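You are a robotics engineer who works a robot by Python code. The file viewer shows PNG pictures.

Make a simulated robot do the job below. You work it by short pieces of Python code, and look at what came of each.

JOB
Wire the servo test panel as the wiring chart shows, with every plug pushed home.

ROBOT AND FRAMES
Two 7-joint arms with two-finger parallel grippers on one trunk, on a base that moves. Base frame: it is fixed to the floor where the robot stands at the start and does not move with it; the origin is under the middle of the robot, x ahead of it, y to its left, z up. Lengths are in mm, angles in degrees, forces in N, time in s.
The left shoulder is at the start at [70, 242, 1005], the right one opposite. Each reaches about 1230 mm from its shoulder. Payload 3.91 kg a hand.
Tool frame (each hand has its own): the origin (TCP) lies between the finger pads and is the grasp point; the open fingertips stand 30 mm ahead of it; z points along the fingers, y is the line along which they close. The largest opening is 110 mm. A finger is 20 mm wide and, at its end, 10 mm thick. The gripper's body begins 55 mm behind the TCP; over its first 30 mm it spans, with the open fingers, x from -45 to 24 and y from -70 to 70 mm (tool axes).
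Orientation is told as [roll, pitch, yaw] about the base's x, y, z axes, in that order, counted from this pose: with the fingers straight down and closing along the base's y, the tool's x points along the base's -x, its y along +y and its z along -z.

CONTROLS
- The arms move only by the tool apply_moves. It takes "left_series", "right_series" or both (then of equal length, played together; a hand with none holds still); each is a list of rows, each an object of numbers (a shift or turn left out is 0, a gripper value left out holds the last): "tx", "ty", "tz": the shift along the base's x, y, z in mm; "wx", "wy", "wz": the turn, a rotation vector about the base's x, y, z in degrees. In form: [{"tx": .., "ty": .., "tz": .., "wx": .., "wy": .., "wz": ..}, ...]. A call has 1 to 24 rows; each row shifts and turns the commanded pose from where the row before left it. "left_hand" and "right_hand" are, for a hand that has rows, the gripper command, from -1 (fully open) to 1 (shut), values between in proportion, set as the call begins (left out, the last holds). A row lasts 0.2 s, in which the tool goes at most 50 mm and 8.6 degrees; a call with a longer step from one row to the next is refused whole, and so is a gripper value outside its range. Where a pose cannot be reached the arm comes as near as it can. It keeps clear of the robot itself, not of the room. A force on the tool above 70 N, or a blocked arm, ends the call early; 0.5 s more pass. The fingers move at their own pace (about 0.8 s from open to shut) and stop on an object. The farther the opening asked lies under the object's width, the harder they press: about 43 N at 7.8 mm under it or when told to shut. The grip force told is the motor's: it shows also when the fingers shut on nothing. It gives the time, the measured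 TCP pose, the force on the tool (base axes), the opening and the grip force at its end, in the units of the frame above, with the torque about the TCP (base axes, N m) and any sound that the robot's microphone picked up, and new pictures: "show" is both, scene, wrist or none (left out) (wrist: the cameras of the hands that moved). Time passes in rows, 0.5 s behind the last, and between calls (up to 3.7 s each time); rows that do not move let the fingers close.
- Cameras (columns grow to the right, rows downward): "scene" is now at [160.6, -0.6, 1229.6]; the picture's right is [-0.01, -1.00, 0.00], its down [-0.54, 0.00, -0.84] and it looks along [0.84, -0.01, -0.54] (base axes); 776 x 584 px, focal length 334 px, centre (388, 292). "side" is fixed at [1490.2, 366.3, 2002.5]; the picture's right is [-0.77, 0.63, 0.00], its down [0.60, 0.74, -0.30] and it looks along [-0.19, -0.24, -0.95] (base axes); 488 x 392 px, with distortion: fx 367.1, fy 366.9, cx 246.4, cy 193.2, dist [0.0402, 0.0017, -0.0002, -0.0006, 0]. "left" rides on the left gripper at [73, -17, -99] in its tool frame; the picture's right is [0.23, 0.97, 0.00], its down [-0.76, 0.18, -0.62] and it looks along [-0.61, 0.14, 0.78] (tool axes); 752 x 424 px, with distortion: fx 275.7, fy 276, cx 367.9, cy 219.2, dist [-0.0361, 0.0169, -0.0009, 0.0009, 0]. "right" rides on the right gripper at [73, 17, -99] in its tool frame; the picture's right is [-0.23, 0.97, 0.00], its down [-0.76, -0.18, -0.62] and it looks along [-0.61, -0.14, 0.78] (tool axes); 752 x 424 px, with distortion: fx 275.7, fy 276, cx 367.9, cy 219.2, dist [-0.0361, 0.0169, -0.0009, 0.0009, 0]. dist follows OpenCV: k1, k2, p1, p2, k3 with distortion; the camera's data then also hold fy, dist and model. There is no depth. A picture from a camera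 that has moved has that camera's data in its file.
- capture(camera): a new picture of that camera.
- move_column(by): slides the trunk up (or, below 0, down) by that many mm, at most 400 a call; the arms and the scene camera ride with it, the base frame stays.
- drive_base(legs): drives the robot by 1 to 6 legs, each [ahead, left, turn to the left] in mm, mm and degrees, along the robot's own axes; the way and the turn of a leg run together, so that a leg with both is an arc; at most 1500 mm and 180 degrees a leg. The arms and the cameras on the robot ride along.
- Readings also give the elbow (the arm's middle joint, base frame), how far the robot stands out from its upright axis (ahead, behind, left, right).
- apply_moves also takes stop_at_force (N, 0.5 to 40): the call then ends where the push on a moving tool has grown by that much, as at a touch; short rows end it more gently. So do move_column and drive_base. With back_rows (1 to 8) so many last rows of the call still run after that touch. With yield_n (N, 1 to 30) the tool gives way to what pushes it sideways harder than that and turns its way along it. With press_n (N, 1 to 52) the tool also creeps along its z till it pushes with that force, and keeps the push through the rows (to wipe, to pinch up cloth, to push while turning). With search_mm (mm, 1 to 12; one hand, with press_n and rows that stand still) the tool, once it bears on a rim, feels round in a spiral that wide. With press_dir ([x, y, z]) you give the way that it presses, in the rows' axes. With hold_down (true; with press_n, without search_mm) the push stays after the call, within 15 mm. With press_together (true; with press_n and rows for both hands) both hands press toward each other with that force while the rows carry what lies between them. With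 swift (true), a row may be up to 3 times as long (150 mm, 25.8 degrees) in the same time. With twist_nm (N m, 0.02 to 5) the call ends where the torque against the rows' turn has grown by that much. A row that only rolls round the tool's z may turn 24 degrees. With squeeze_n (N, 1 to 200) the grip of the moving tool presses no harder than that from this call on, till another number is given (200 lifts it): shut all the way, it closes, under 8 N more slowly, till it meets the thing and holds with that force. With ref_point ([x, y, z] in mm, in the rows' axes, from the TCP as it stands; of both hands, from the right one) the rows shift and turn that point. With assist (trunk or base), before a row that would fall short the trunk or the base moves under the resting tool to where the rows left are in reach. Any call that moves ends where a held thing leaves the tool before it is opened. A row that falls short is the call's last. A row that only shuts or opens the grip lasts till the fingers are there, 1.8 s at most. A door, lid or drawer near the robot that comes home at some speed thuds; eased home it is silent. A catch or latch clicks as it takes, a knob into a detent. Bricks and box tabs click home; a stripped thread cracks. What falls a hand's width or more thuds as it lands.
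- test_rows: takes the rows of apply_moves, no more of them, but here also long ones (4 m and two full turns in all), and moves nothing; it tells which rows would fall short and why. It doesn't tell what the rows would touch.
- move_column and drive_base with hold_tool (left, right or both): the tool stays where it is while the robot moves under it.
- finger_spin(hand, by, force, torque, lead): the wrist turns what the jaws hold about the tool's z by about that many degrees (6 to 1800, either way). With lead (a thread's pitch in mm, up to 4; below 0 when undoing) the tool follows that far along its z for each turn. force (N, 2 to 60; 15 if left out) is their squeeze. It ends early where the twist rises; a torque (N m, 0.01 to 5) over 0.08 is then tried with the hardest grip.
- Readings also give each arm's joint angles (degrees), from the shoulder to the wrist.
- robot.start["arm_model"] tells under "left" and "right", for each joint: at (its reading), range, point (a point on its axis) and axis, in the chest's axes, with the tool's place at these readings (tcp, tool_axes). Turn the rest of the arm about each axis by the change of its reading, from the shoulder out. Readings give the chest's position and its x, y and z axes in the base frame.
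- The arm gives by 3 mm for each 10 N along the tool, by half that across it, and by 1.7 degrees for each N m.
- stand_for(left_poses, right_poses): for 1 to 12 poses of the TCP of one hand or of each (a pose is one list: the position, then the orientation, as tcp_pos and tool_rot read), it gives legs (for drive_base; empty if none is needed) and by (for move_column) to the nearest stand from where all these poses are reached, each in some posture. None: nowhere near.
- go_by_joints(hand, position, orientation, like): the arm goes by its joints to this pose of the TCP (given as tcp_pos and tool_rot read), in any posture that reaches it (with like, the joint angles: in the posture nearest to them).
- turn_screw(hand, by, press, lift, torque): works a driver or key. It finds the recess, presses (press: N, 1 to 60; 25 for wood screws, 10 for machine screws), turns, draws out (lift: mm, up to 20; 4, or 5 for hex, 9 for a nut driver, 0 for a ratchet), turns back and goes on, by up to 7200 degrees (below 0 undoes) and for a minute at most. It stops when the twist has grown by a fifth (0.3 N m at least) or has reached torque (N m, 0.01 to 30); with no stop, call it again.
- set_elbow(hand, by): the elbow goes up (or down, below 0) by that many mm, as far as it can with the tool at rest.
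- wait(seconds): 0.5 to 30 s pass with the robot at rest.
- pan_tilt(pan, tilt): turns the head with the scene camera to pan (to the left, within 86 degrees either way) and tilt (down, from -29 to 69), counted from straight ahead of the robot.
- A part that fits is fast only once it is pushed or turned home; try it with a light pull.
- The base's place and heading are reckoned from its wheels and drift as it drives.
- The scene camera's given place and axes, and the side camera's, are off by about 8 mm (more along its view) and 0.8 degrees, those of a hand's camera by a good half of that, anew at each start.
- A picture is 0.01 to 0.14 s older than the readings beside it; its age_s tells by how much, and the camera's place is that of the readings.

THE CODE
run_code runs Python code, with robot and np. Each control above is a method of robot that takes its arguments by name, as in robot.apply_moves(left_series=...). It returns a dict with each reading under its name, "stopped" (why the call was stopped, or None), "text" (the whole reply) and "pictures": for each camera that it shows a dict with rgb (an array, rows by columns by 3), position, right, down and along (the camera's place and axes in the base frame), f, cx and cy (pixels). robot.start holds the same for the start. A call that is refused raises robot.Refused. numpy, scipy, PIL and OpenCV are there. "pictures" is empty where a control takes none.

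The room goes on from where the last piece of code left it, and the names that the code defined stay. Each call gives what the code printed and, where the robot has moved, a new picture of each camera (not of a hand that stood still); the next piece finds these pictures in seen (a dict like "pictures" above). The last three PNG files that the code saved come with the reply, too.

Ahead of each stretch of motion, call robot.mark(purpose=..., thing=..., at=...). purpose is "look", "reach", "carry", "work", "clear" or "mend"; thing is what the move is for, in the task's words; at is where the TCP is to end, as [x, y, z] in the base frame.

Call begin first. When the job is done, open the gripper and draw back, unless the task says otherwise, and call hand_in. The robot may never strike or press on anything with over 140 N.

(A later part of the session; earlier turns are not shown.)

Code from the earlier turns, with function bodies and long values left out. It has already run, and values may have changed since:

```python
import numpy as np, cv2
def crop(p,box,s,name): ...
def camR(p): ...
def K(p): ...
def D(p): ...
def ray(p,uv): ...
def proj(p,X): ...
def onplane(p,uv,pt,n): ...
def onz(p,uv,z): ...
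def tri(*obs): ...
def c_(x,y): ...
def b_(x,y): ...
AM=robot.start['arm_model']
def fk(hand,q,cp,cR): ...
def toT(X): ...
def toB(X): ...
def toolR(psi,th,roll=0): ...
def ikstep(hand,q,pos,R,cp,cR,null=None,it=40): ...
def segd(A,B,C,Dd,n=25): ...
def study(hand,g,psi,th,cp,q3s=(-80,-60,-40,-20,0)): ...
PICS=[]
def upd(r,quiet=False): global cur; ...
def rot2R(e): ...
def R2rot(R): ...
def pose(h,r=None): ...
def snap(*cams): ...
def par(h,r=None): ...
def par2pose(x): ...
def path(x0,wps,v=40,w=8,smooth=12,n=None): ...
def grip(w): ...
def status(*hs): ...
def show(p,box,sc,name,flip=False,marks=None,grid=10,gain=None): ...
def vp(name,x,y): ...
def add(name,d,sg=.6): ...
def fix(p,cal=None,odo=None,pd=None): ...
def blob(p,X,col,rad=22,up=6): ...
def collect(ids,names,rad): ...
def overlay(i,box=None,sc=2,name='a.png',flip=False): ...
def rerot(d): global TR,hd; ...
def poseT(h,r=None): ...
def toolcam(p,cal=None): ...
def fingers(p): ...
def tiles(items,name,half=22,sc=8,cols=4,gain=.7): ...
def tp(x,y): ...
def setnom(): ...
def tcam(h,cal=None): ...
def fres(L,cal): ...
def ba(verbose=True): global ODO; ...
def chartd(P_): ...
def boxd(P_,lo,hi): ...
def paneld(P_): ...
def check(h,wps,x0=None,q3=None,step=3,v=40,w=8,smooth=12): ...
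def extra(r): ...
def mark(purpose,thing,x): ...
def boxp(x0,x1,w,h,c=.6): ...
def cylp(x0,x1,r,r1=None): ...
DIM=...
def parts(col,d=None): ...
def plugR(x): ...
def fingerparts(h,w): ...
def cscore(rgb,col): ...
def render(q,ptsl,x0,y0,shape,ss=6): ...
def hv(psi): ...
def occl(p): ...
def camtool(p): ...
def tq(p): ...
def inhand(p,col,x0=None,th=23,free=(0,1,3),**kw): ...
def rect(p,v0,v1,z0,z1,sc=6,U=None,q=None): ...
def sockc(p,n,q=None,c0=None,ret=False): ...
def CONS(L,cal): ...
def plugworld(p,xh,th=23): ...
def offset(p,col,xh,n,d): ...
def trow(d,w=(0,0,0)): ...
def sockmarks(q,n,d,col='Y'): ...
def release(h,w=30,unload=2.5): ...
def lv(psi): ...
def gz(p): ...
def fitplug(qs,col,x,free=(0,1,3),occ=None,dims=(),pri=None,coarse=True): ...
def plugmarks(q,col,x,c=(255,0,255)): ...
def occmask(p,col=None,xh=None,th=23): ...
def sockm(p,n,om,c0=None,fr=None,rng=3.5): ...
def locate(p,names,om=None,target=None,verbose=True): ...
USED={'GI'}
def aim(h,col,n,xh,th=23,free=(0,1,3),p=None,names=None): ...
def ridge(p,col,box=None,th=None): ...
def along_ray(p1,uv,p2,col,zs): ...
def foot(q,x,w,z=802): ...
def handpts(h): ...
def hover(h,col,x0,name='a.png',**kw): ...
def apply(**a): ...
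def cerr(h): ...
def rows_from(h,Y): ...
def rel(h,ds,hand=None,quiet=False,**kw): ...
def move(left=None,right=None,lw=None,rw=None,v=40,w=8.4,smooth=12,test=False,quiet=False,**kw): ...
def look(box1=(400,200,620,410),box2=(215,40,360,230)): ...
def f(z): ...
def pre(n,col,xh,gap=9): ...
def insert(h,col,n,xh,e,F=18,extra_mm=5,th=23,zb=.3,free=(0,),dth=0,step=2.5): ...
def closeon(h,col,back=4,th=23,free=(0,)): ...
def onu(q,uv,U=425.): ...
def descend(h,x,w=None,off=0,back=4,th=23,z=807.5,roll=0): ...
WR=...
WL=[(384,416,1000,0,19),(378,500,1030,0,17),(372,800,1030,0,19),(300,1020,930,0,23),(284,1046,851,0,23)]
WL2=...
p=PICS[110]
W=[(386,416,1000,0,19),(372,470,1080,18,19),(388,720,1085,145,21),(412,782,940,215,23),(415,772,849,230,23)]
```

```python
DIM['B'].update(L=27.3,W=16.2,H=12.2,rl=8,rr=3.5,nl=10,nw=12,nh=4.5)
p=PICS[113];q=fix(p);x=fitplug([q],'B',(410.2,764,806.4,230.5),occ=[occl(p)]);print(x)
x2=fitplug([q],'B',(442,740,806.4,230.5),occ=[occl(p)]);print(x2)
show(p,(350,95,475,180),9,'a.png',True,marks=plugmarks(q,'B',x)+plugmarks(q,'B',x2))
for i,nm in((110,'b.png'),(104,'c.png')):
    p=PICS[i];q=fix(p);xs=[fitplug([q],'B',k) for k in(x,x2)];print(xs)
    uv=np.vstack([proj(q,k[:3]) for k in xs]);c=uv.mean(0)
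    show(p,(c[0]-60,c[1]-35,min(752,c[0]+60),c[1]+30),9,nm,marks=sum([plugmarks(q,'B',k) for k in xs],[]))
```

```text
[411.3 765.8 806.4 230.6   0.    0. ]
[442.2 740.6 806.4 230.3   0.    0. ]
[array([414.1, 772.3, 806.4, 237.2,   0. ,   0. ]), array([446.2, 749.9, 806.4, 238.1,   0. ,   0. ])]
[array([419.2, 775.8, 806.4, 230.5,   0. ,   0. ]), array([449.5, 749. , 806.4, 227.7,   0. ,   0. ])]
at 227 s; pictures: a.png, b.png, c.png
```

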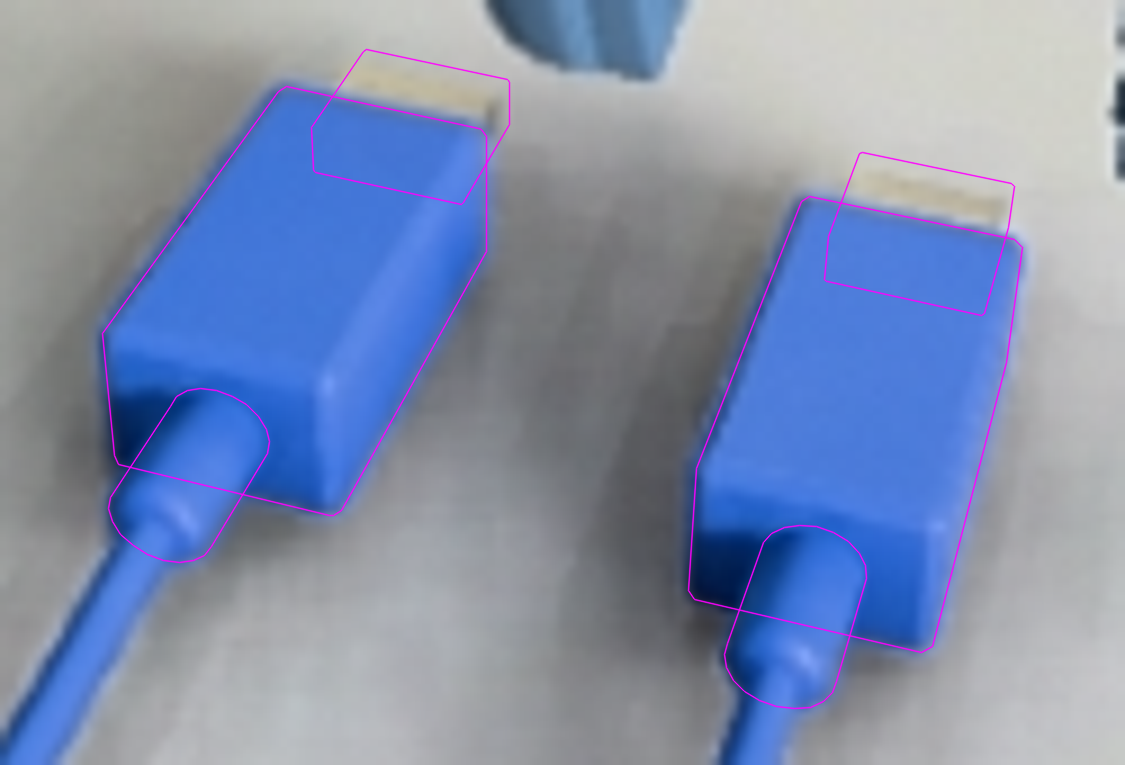

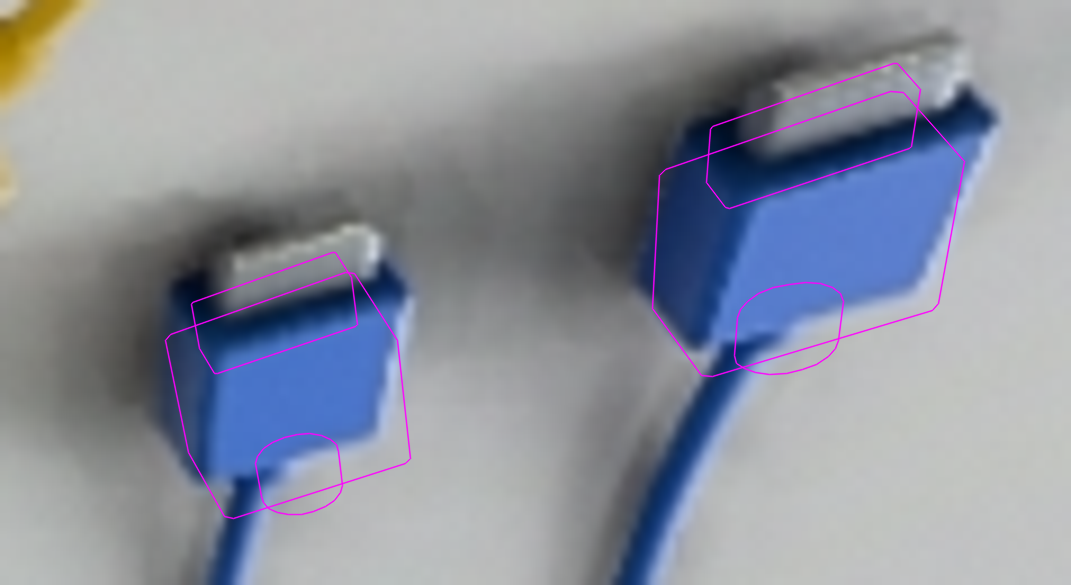

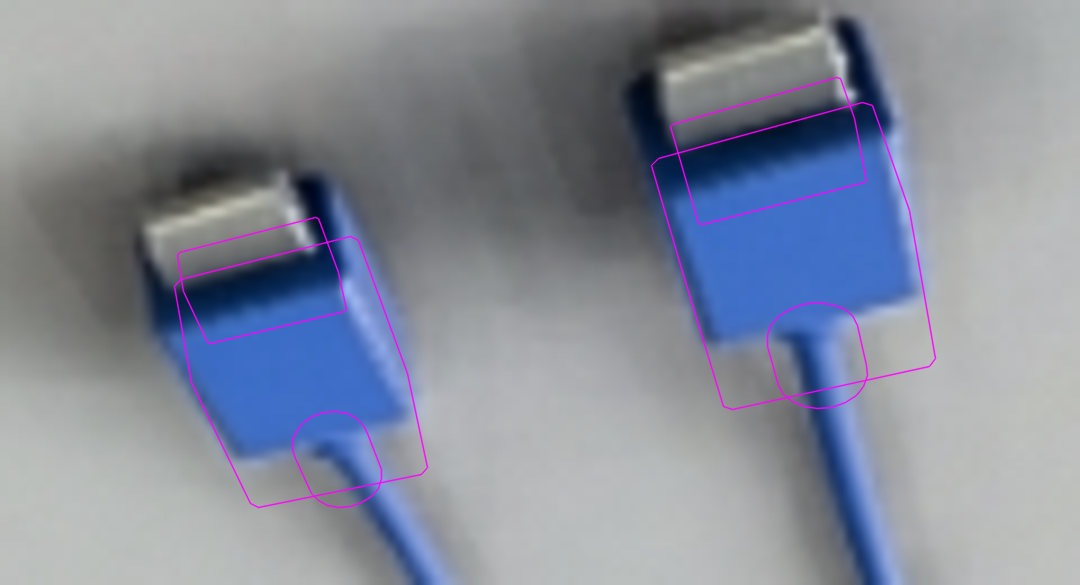

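```python
DIM['B'].update(nl=8.5,nw=11.5,nh=4.5)
g=x2[:3]-5*hv(x2[3]);mark('reach','blue plug',(g[0],g[1],807.5,230,23))
if descend('left',x2,back=5):
    xh=closeon('left','B',5)
    P=pre('USB','B',xh);print(P)
    W=[(440,748,860,230,23),(420,790,960,205,23),(395,800,1060,130,21),(370,720,1075,50,19),(362,560,1060,8,18),(370,400,1030,0,18),(378,377,990,0,21),P]
    check('left',W,step=3);move(left=W,test=True)
```

```text
>> stops so far: 1, the hardest at 113 N
left t230 G [446.2 743.9 807.8 230.5  22.8   0.1] F [-0.8  0.1 -0.8] w 24.6 0.0 q [ 68.  48. -99.  92. -82.  64.  87.] elb [ 162. 1117. 1229.]
  >> stops so far: 1, the hardest at 113 N
left t230 G [446.  745.4 806.7 230.4  22.9   0. ] F [-0.4  0.6  0.1] w 15.5 42.9 q [ 68.  48. -99.  92. -82.  64.  87.] elb [ 160. 1115. 1228.]
pic 114 in hand [ 4.9  0.  -0.6  0.   0.   0. ]
(np.float64(388.22190721202514), np.float64(375.9818588255949), np.float64(970.3926900582928), 0, 23)
2 [433. 763. 897. 221.  23.   0.] [ 74.  52. -99.  97. -79.  72.  80.] 43 183 51 150 131
5 [417. 791. 971. 197.  23.   0.] [ 79.  53. -99. 100. -79.  85.  61.] 30 171 80 185 130
8 [ 409.  794. 1003.  173.   22.    0.] [ 82.  52. -99. 103. -83.  93.  43.] 22 175 69 195 136
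11 [ 401.  797. 1035.  149.   22.    0.] [ 84.  52. -99. 108. -88.  98.  24.] 17 156 84 203 155
14 [ 393.  795. 1061.  125.   21.    0.] [ 86.  52. -99. 113. -95. 101.   5.] 14 149 80 209 182
17 [ 386.  771. 1065.  101.   20.    0.] [  86.   51.  -99.  118. -102.  101.  -13.] 14 140 83 200 184
20 [ 379.  747. 1070.   77.   20.    0.] [  86.   51.  -99.  123. -108.   98.  -31.] 17 119 89 194 197
23 [ 371.  723. 1074.   53.   19.    0.] [  86.   52.  -99.  127. -114.   94.  -51.] 17 111 106 186 215
26 [ 366.  642. 1068.   29.   19.    0.] [  86.   45.  -99.  128. -117.   90.  -67.] 16 94 111 174 212
29 [ 363.  547. 1058.    8.   18.    0.] [  84.   37.  -99.  127. -119.   85.  -81.] 17 77 111 164 206
32 [ 368.  430. 1036.    2.   18.    0.] [  83.   24.  -99.  119. -120.   85.  -81.] 25 58 91 148 182
35 [388. 376. 970.   0.  23.   0.] [  75.   18.  -99.  112. -131.   86.  -82.] 29 47 34 88 124
min: joint margin, hand-chart, hand-panel, forearm-chart, forearm-panel [ 14  45  34  88 118]
35 every row is in reach
at 231 s; pictures: scene, left, side, h.png
```

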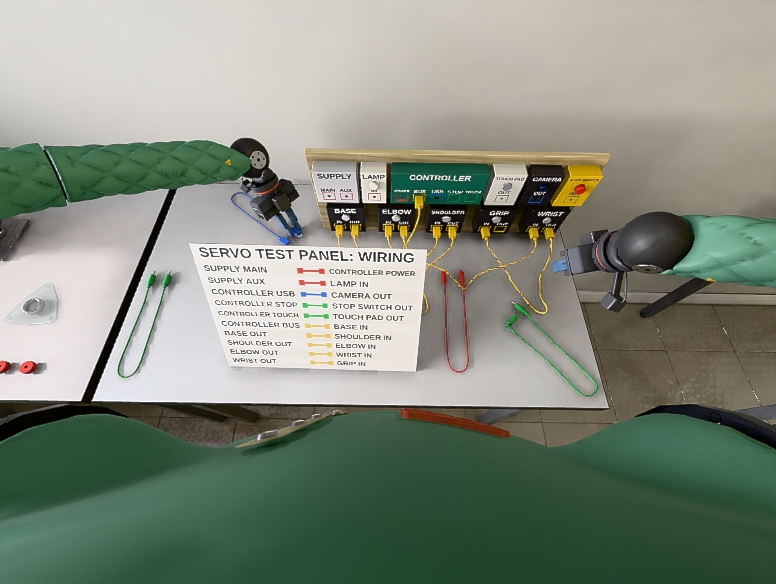

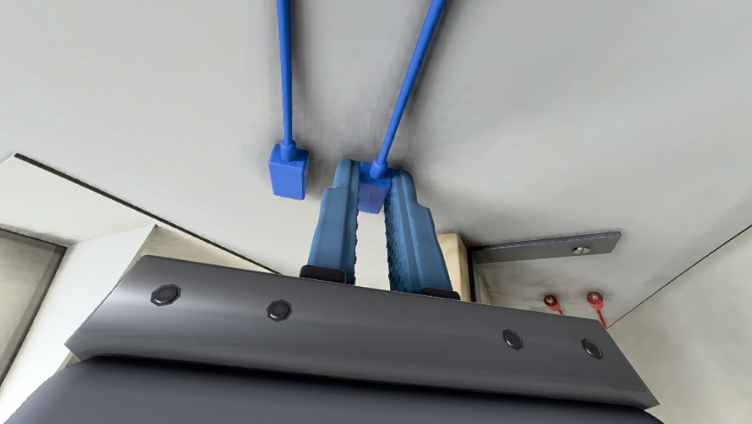

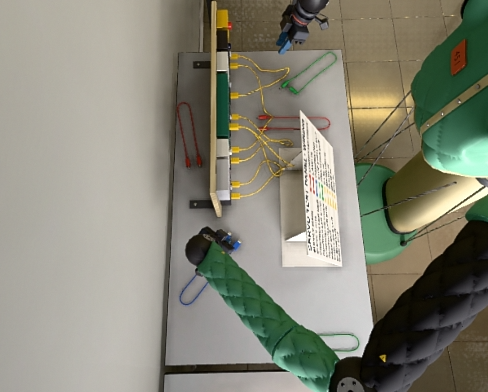

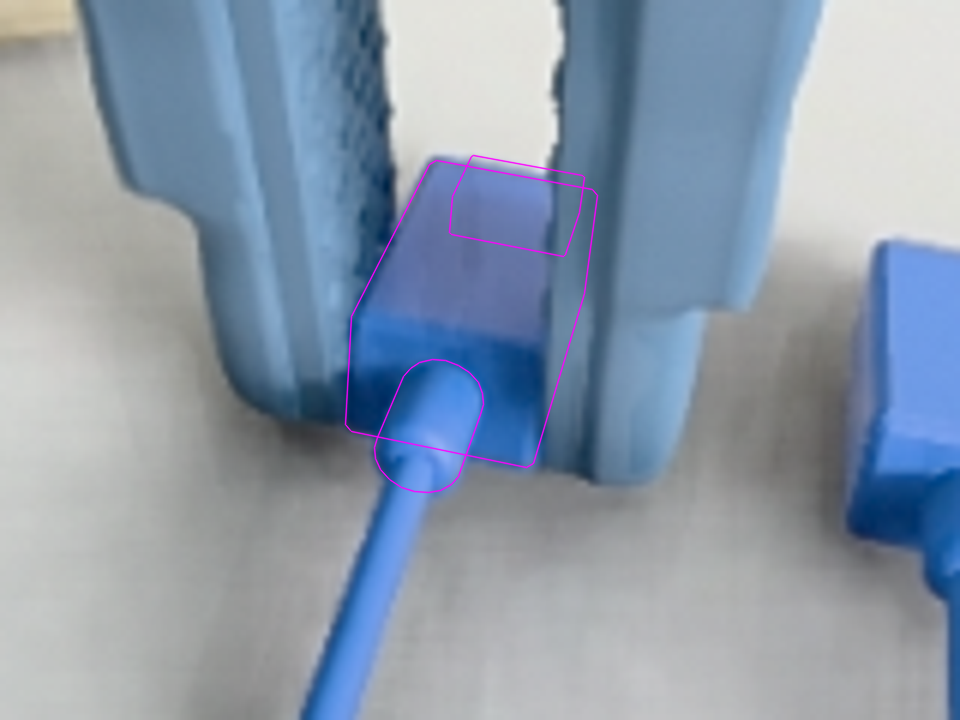

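```python
mark('carry','blue plug to CONTROLLER USB',P)
move(left=W[:4])
a=look((150,120,400,300),(160,150,330,350))
```

```text
>> stops so far: 1, the hardest at 113 N
left t236 G [ 370.   719.9 1073.2   49.9   19.     0.2] F [ 0.4 -0.8 -0.5] w 15.5 42.9 q [  92.   51. -105.  129. -113.   90.  -52.] elb [ 169. 1136. 1383.]
   err [array([ 0.2, -0.1, -1.7])]
[115, 116]
at 236 s; pictures: scene, left, side, b.png, c.png
```

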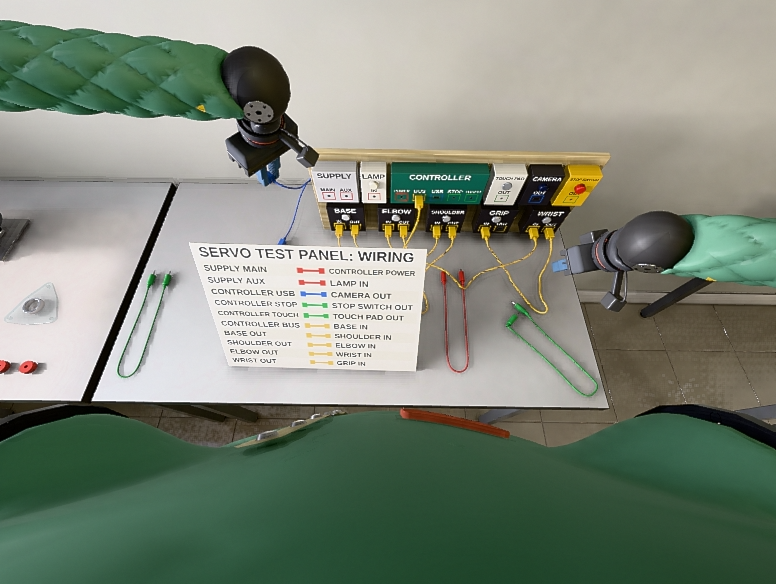

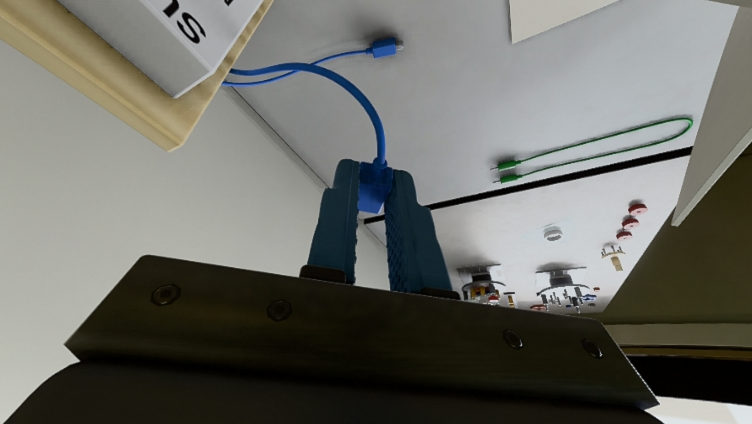

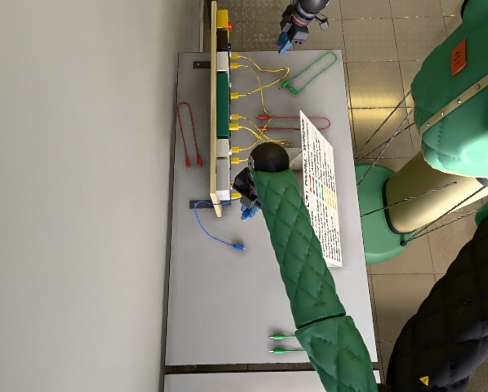

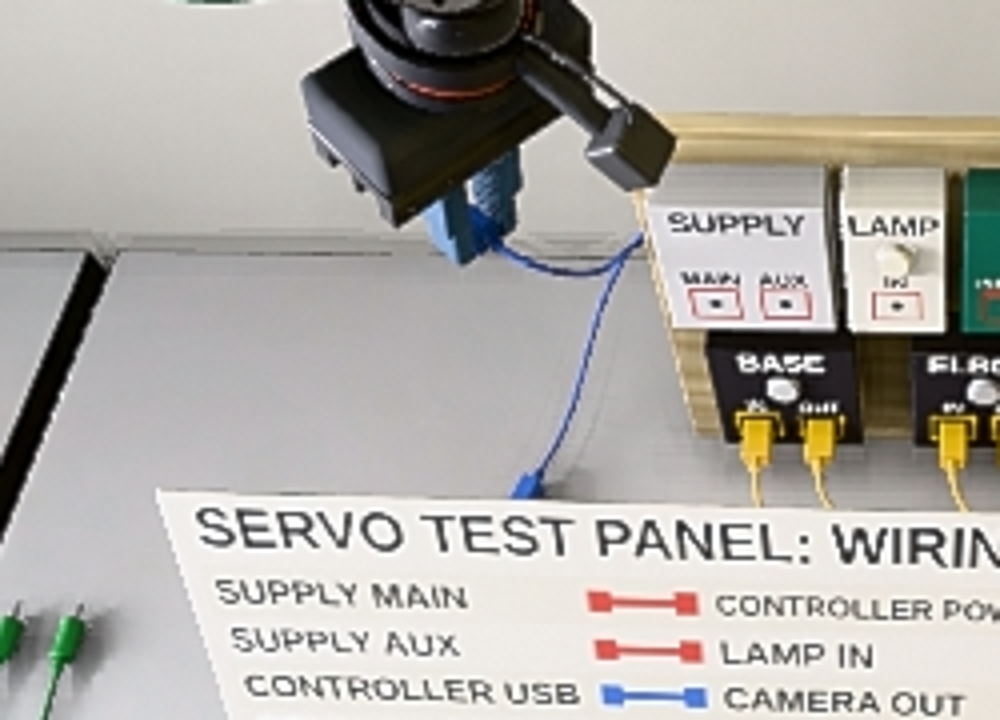

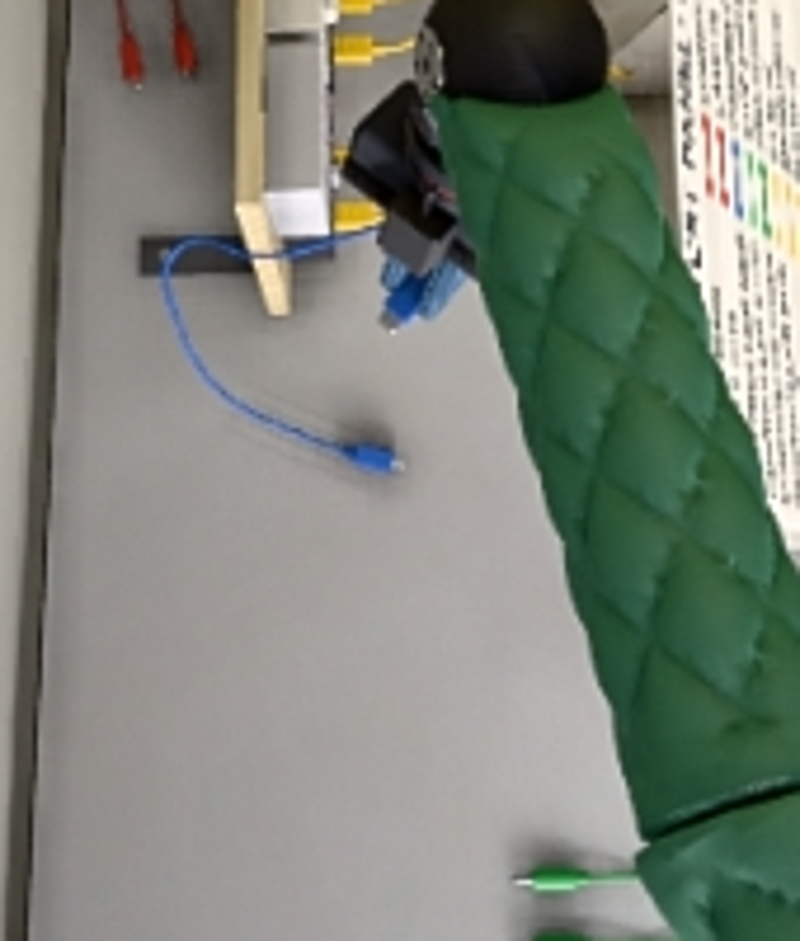

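```python
W=[(335,620,1078,22,19),(350,460,1052,3,18),(370,385,1020,0,19),(380,377,988,0,21),P]
check('left',W,step=3)
if move(left=W,test=True):
    move(left=W,v=34)
    xh,e=aim('left','B','USB',xh,free=(0,1))
    a=look((150,120,450,300),(160,100,330,330))
```

```text
0 [ 365.  707. 1074.   46.   19.    0.] [  92.   50. -105.  128. -113.   90.  -54.] 16 107 112 185 220
3 [ 338.  628. 1077.   24.   19.    0.] [  92.   44. -105.  132. -116.   86.  -66.] 12 92 134 177 236
6 [ 344.  523. 1062.   10.   18.    0.] [  91.   33. -105.  128. -116.   83.  -72.] 16 77 122 166 221
9 [ 361.  419. 1034.    1.   19.    0.] [  89.   22. -105.  119. -117.   81.  -77.] 25 54 94 147 188
12 [388. 376. 970.   0.  23.   0.] [  81.   17. -105.  112. -128.   81.  -78.] 32 47 34 92 126
min: joint margin, hand-chart, hand-panel, forearm-chart, forearm-panel [ 12  46  34  92 126]
12 every row is in reach
  >> stops so far: 1, the hardest at 113 N
left t239 G [387.3 376.  969.2   0.3  22.7  -0.1] F [ 0.2  0.  -0.4] w 15.5 42.9 q [  86.   16. -109.  114. -126.   78.  -75.] elb [ 334.  855. 1318.]
   err [array([-0.9,  0. , -1. ])]
pic 117 in hand [ 5.5  0.7 -0.6  0.   0.   0. ]
    AUX [-2.12, -0.38] score 0.89 vis 43 53
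    LAMP [-1.12, -0.12] score 0.92 vis 43 53
    POWER [-0.5, -0.12] score 0.88 vis 43 53
    USB [-0.25, -0.25] score 0.94 vis 11 11
    STOP [0.38, 0.0] score 0.89 vis 39 53
    TOUCH [0.62, 0.0] score 0.91 vis 43 53
    PAD [1.25, 0.12] score 0.95 vis 43 53
panel shift [1.33, 0.05, -0.84]
tip [417.1 376.3 967.6] socket-tip [9.3, -0.31, 0.82] plug ypr [ 0.3  0.4 -0.2]
[118, 119]
at 239 s; pictures: scene, left, side, a.png, b.png, c.png
```

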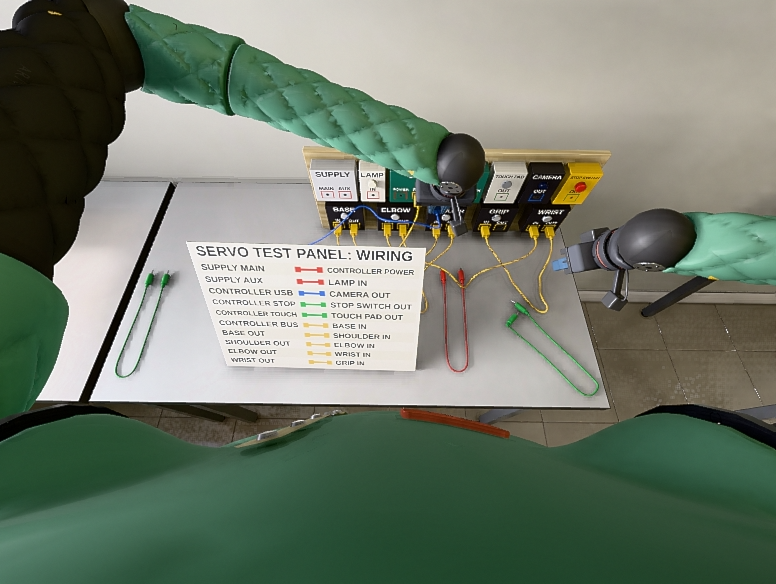

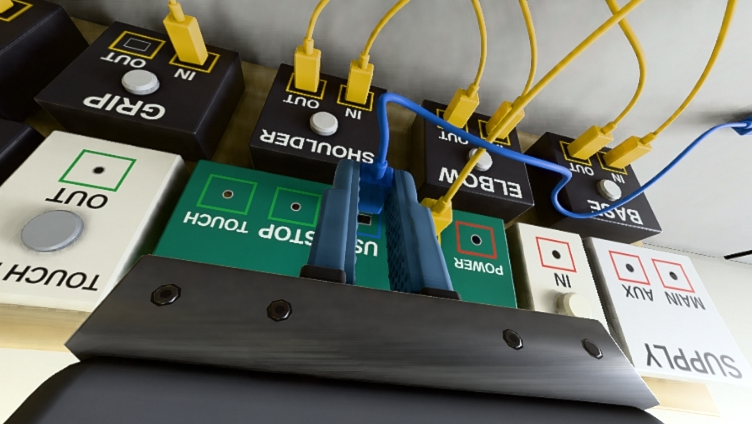

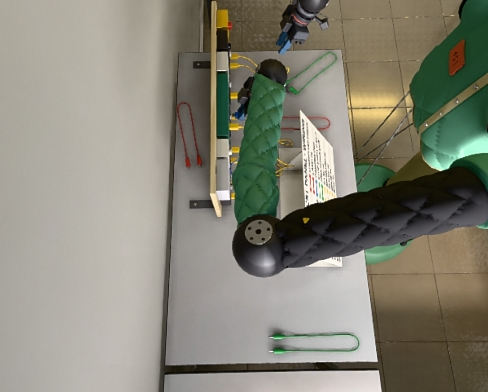

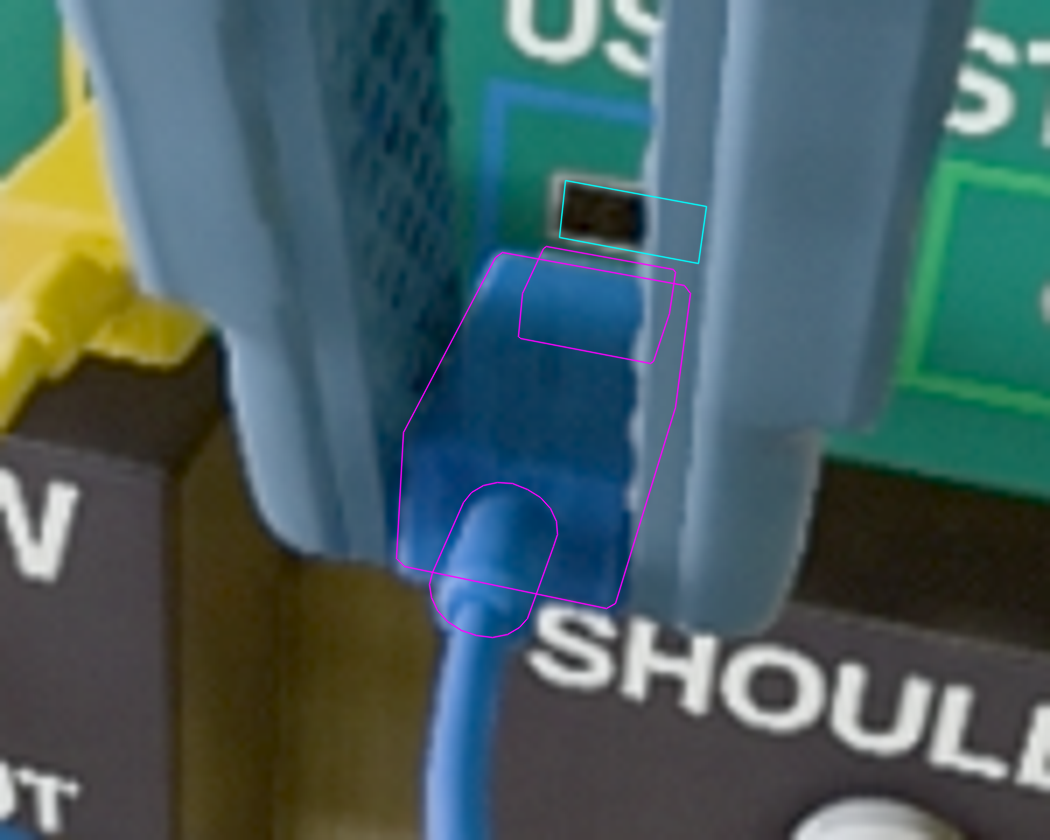

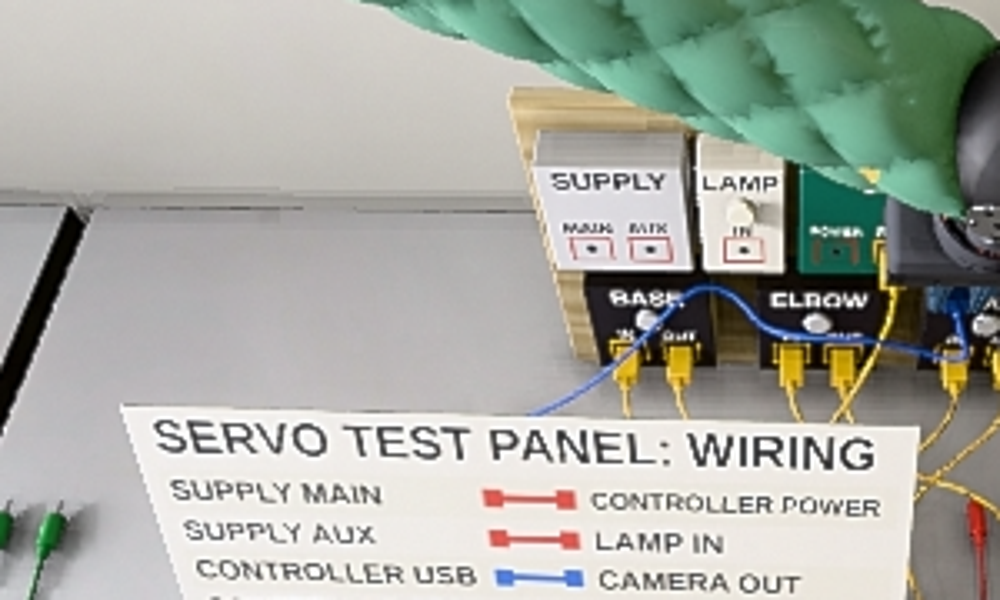

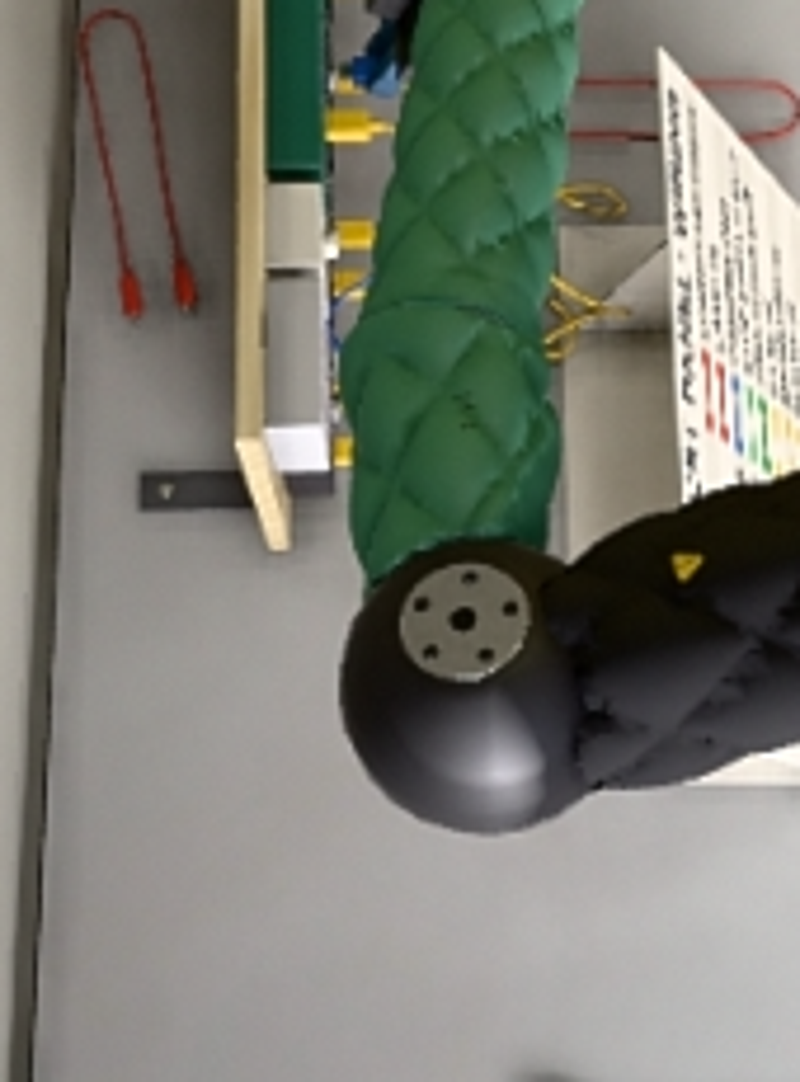

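```python
e[1]+=.25
xh,e=insert('left','B','USB',xh,e,zb=.2,extra_mm=5.5)
```

```text
>> heard: snap
  >> stops so far: 1, the hardest at 113 N
left t241 G [406.3 375.5 969.3   0.1  22.1   0.3] F [-15.5   2.2  -1.7] w 15.8 43.0 q [  86.   16. -108.  111. -124.   77.  -78.] elb [ 332.  857. 1327.]
moved [19.1 -0.5  0.1 -0.1 -0.6  0.4] expected 17.800421507034173 torque [0.06, 0.43, -0.01]
pic 120 in hand [ 4.9  0.7 -0.6  0.   0.   0. ]
    AUX [0.25, -1.25] score 0.90 vis 43 53
    LAMP [0.75, -1.12] score 0.94 vis 43 53
    POWER [0.75, -1.0] score 0.89 vis 43 53
    STOP [0.62, -1.0] score 0.89 vis 43 53
    TOUCH [0.62, -1.0] score 0.93 vis 43 53
    PAD [0.62, -0.88] score 0.97 vis 43 53
panel shift [0.1, 0.57, -1.04]
tip [433.7 376.8 968. ] socket-tip [-8.57, -0.29, 0.26] plug ypr [0.1 0.9 0.1]
at 241 s; pictures: scene, left, side, a.png
```

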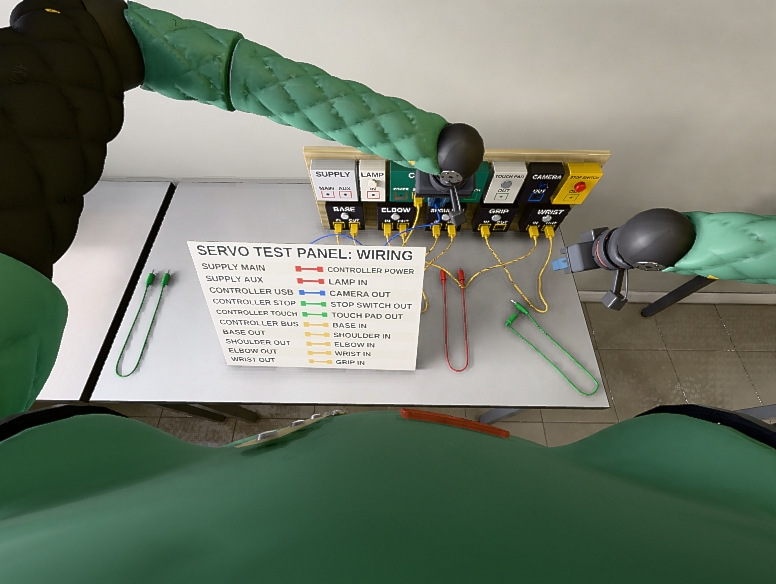

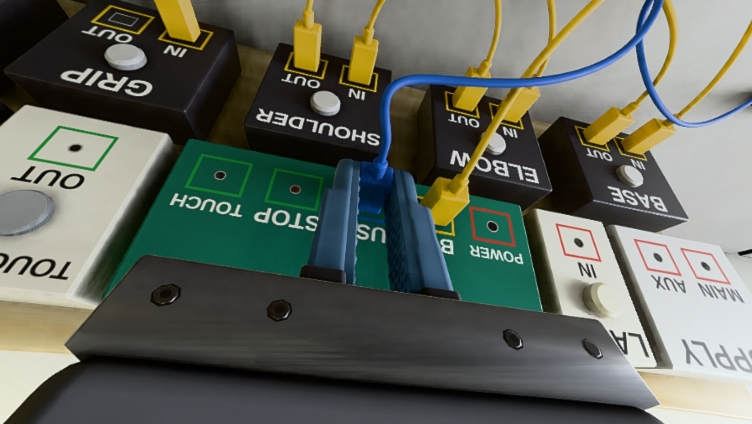

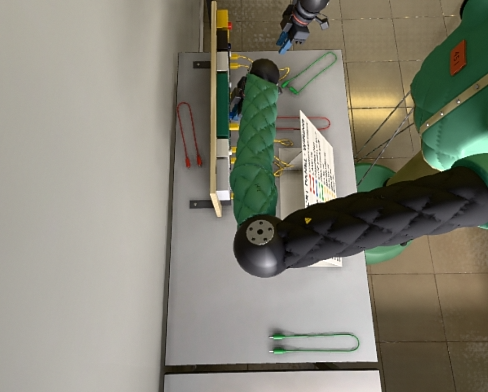

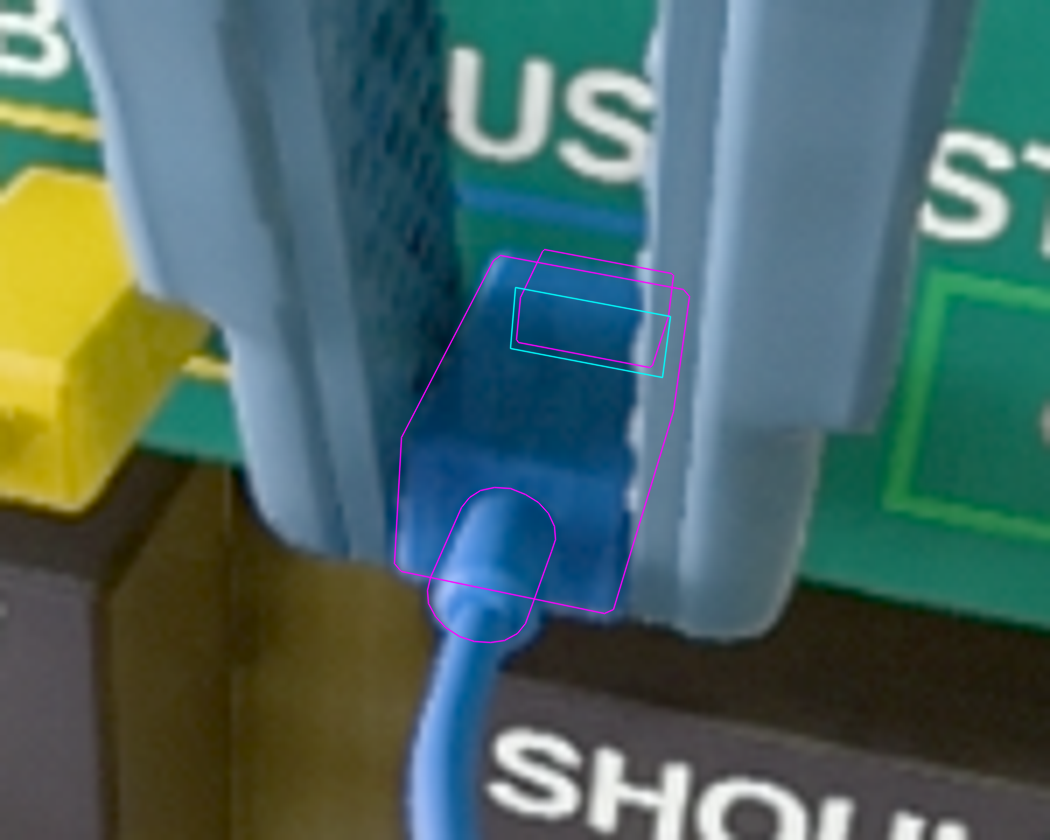

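```python
USED.add('USB')
show(PICS[117],(660,90,752,170),9,'a.png',gain=.7);show(PICS[120],(660,70,752,150),9,'b.png',gain=.7)
q=fix(PICS[117]);print(onz(q,(740,127),806.4),onz(q,(730,129),806.4),onz(q,(751,126),806.4),onz(fix(PICS[120]),(750,103),806.4))
```

```text
[392.1 742.7 806.4] [395.9 737.9 806.4] [389.  749.8 806.4] [389.1 720.1 806.4]
at 241 s; pictures: a.png, b.png
```

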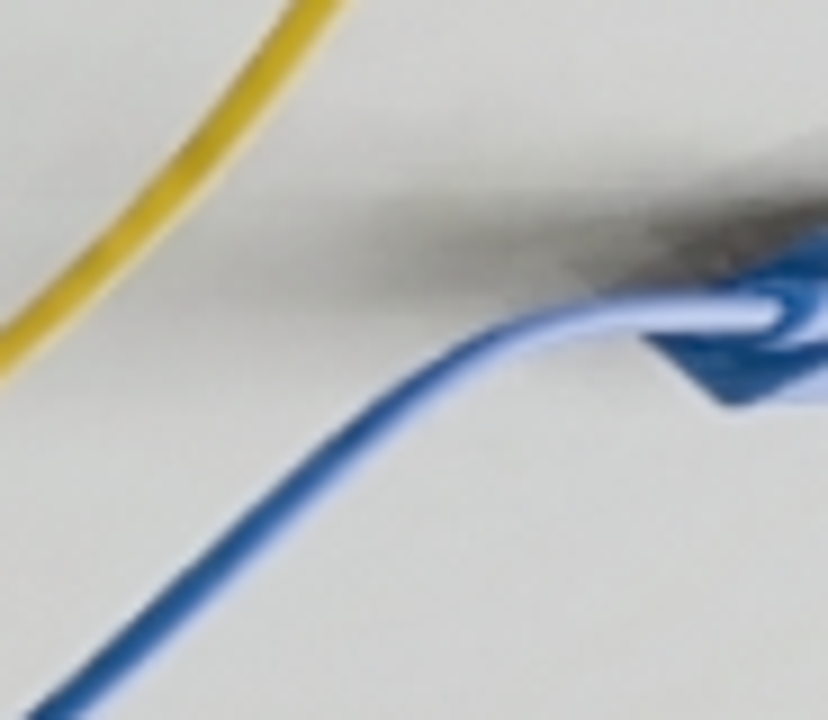

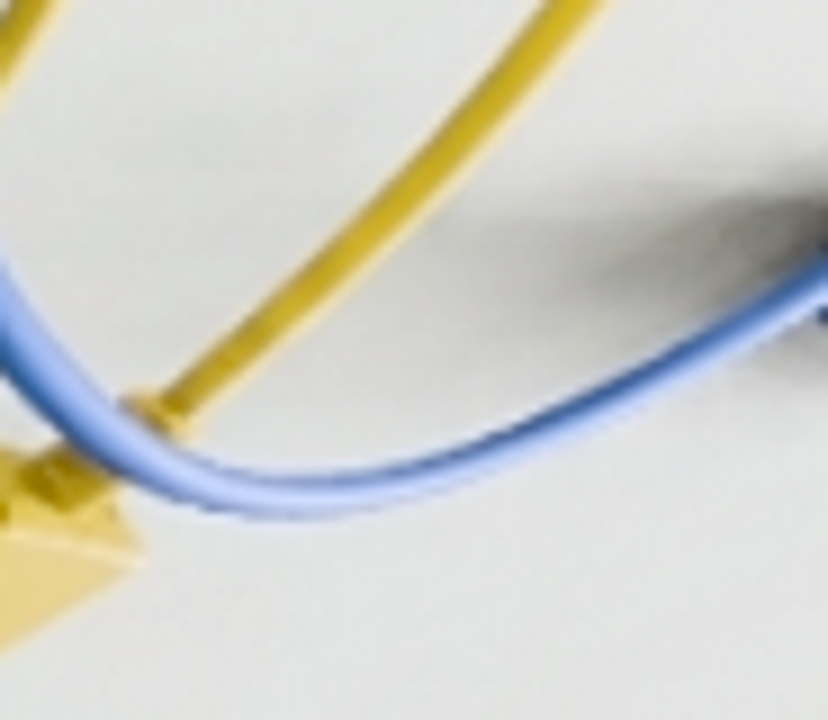

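```python
W=[(386,376,1000,0,19),(368,430,1055,4,18),(368,640,1050,45,19),(380,745,975,68,22),(385,742,925,72,23)]
check('left',W,step=3)
if move(left=W,test=True):
    mark('clear','blue plug in CONTROLLER USB',W[0]);release('left',26)
    mark('reach','free blue plug',(387,736,807.5,75,23));move(left=W)
    p=snap('left');a=look((250,150,450,280),(190,110,310,290))
    show(p,(250,0,520,200),4,'a.png',True,gain=.8)
```

```text
1 [ 381.  391. 1015.    1.   19.    0.] [  90.   18. -108.  115. -116.   77.  -77.] 29 58 68 140 164
4 [ 368.  489. 1054.   16.   18.    0.] [  94.   28. -108.  122. -113.   81.  -66.] 22 77 104 169 203
7 [ 368.  606. 1051.   38.   19.    0.] [  93.   38. -108.  125. -113.   86.  -52.] 19 87 93 167 196
10 [ 376.  707. 1002.   60.   21.    0.] [  87.   47. -108.  123. -117.   90.  -41.] 21 82 37 131 146
13 [385. 742. 925.  72.  23.   0.] [  80.   47. -108.  117. -121.   90.  -32.] 25 93 13 88 79
min: joint margin, hand-chart, hand-panel, forearm-chart, forearm-panel [18 58 13 88 79]
14 every row is in reach
  >> stops so far: 1, the hardest at 113 N
  >> stops so far: 1, the hardest at 113 N
left t246 G [387.1 742.  926.   72.   22.8  -0.2] F [-0.2  0.6 -0.5] w 25.9 0.1 q [  82.   47. -110.  118. -120.   89.  -31.] elb [ 196. 1103. 1310.]
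   err [array([1.8, 0.2, 0.8])]
[122, 123]
at 245 s; pictures: scene, left, side, b.png, c.png, a.png
```

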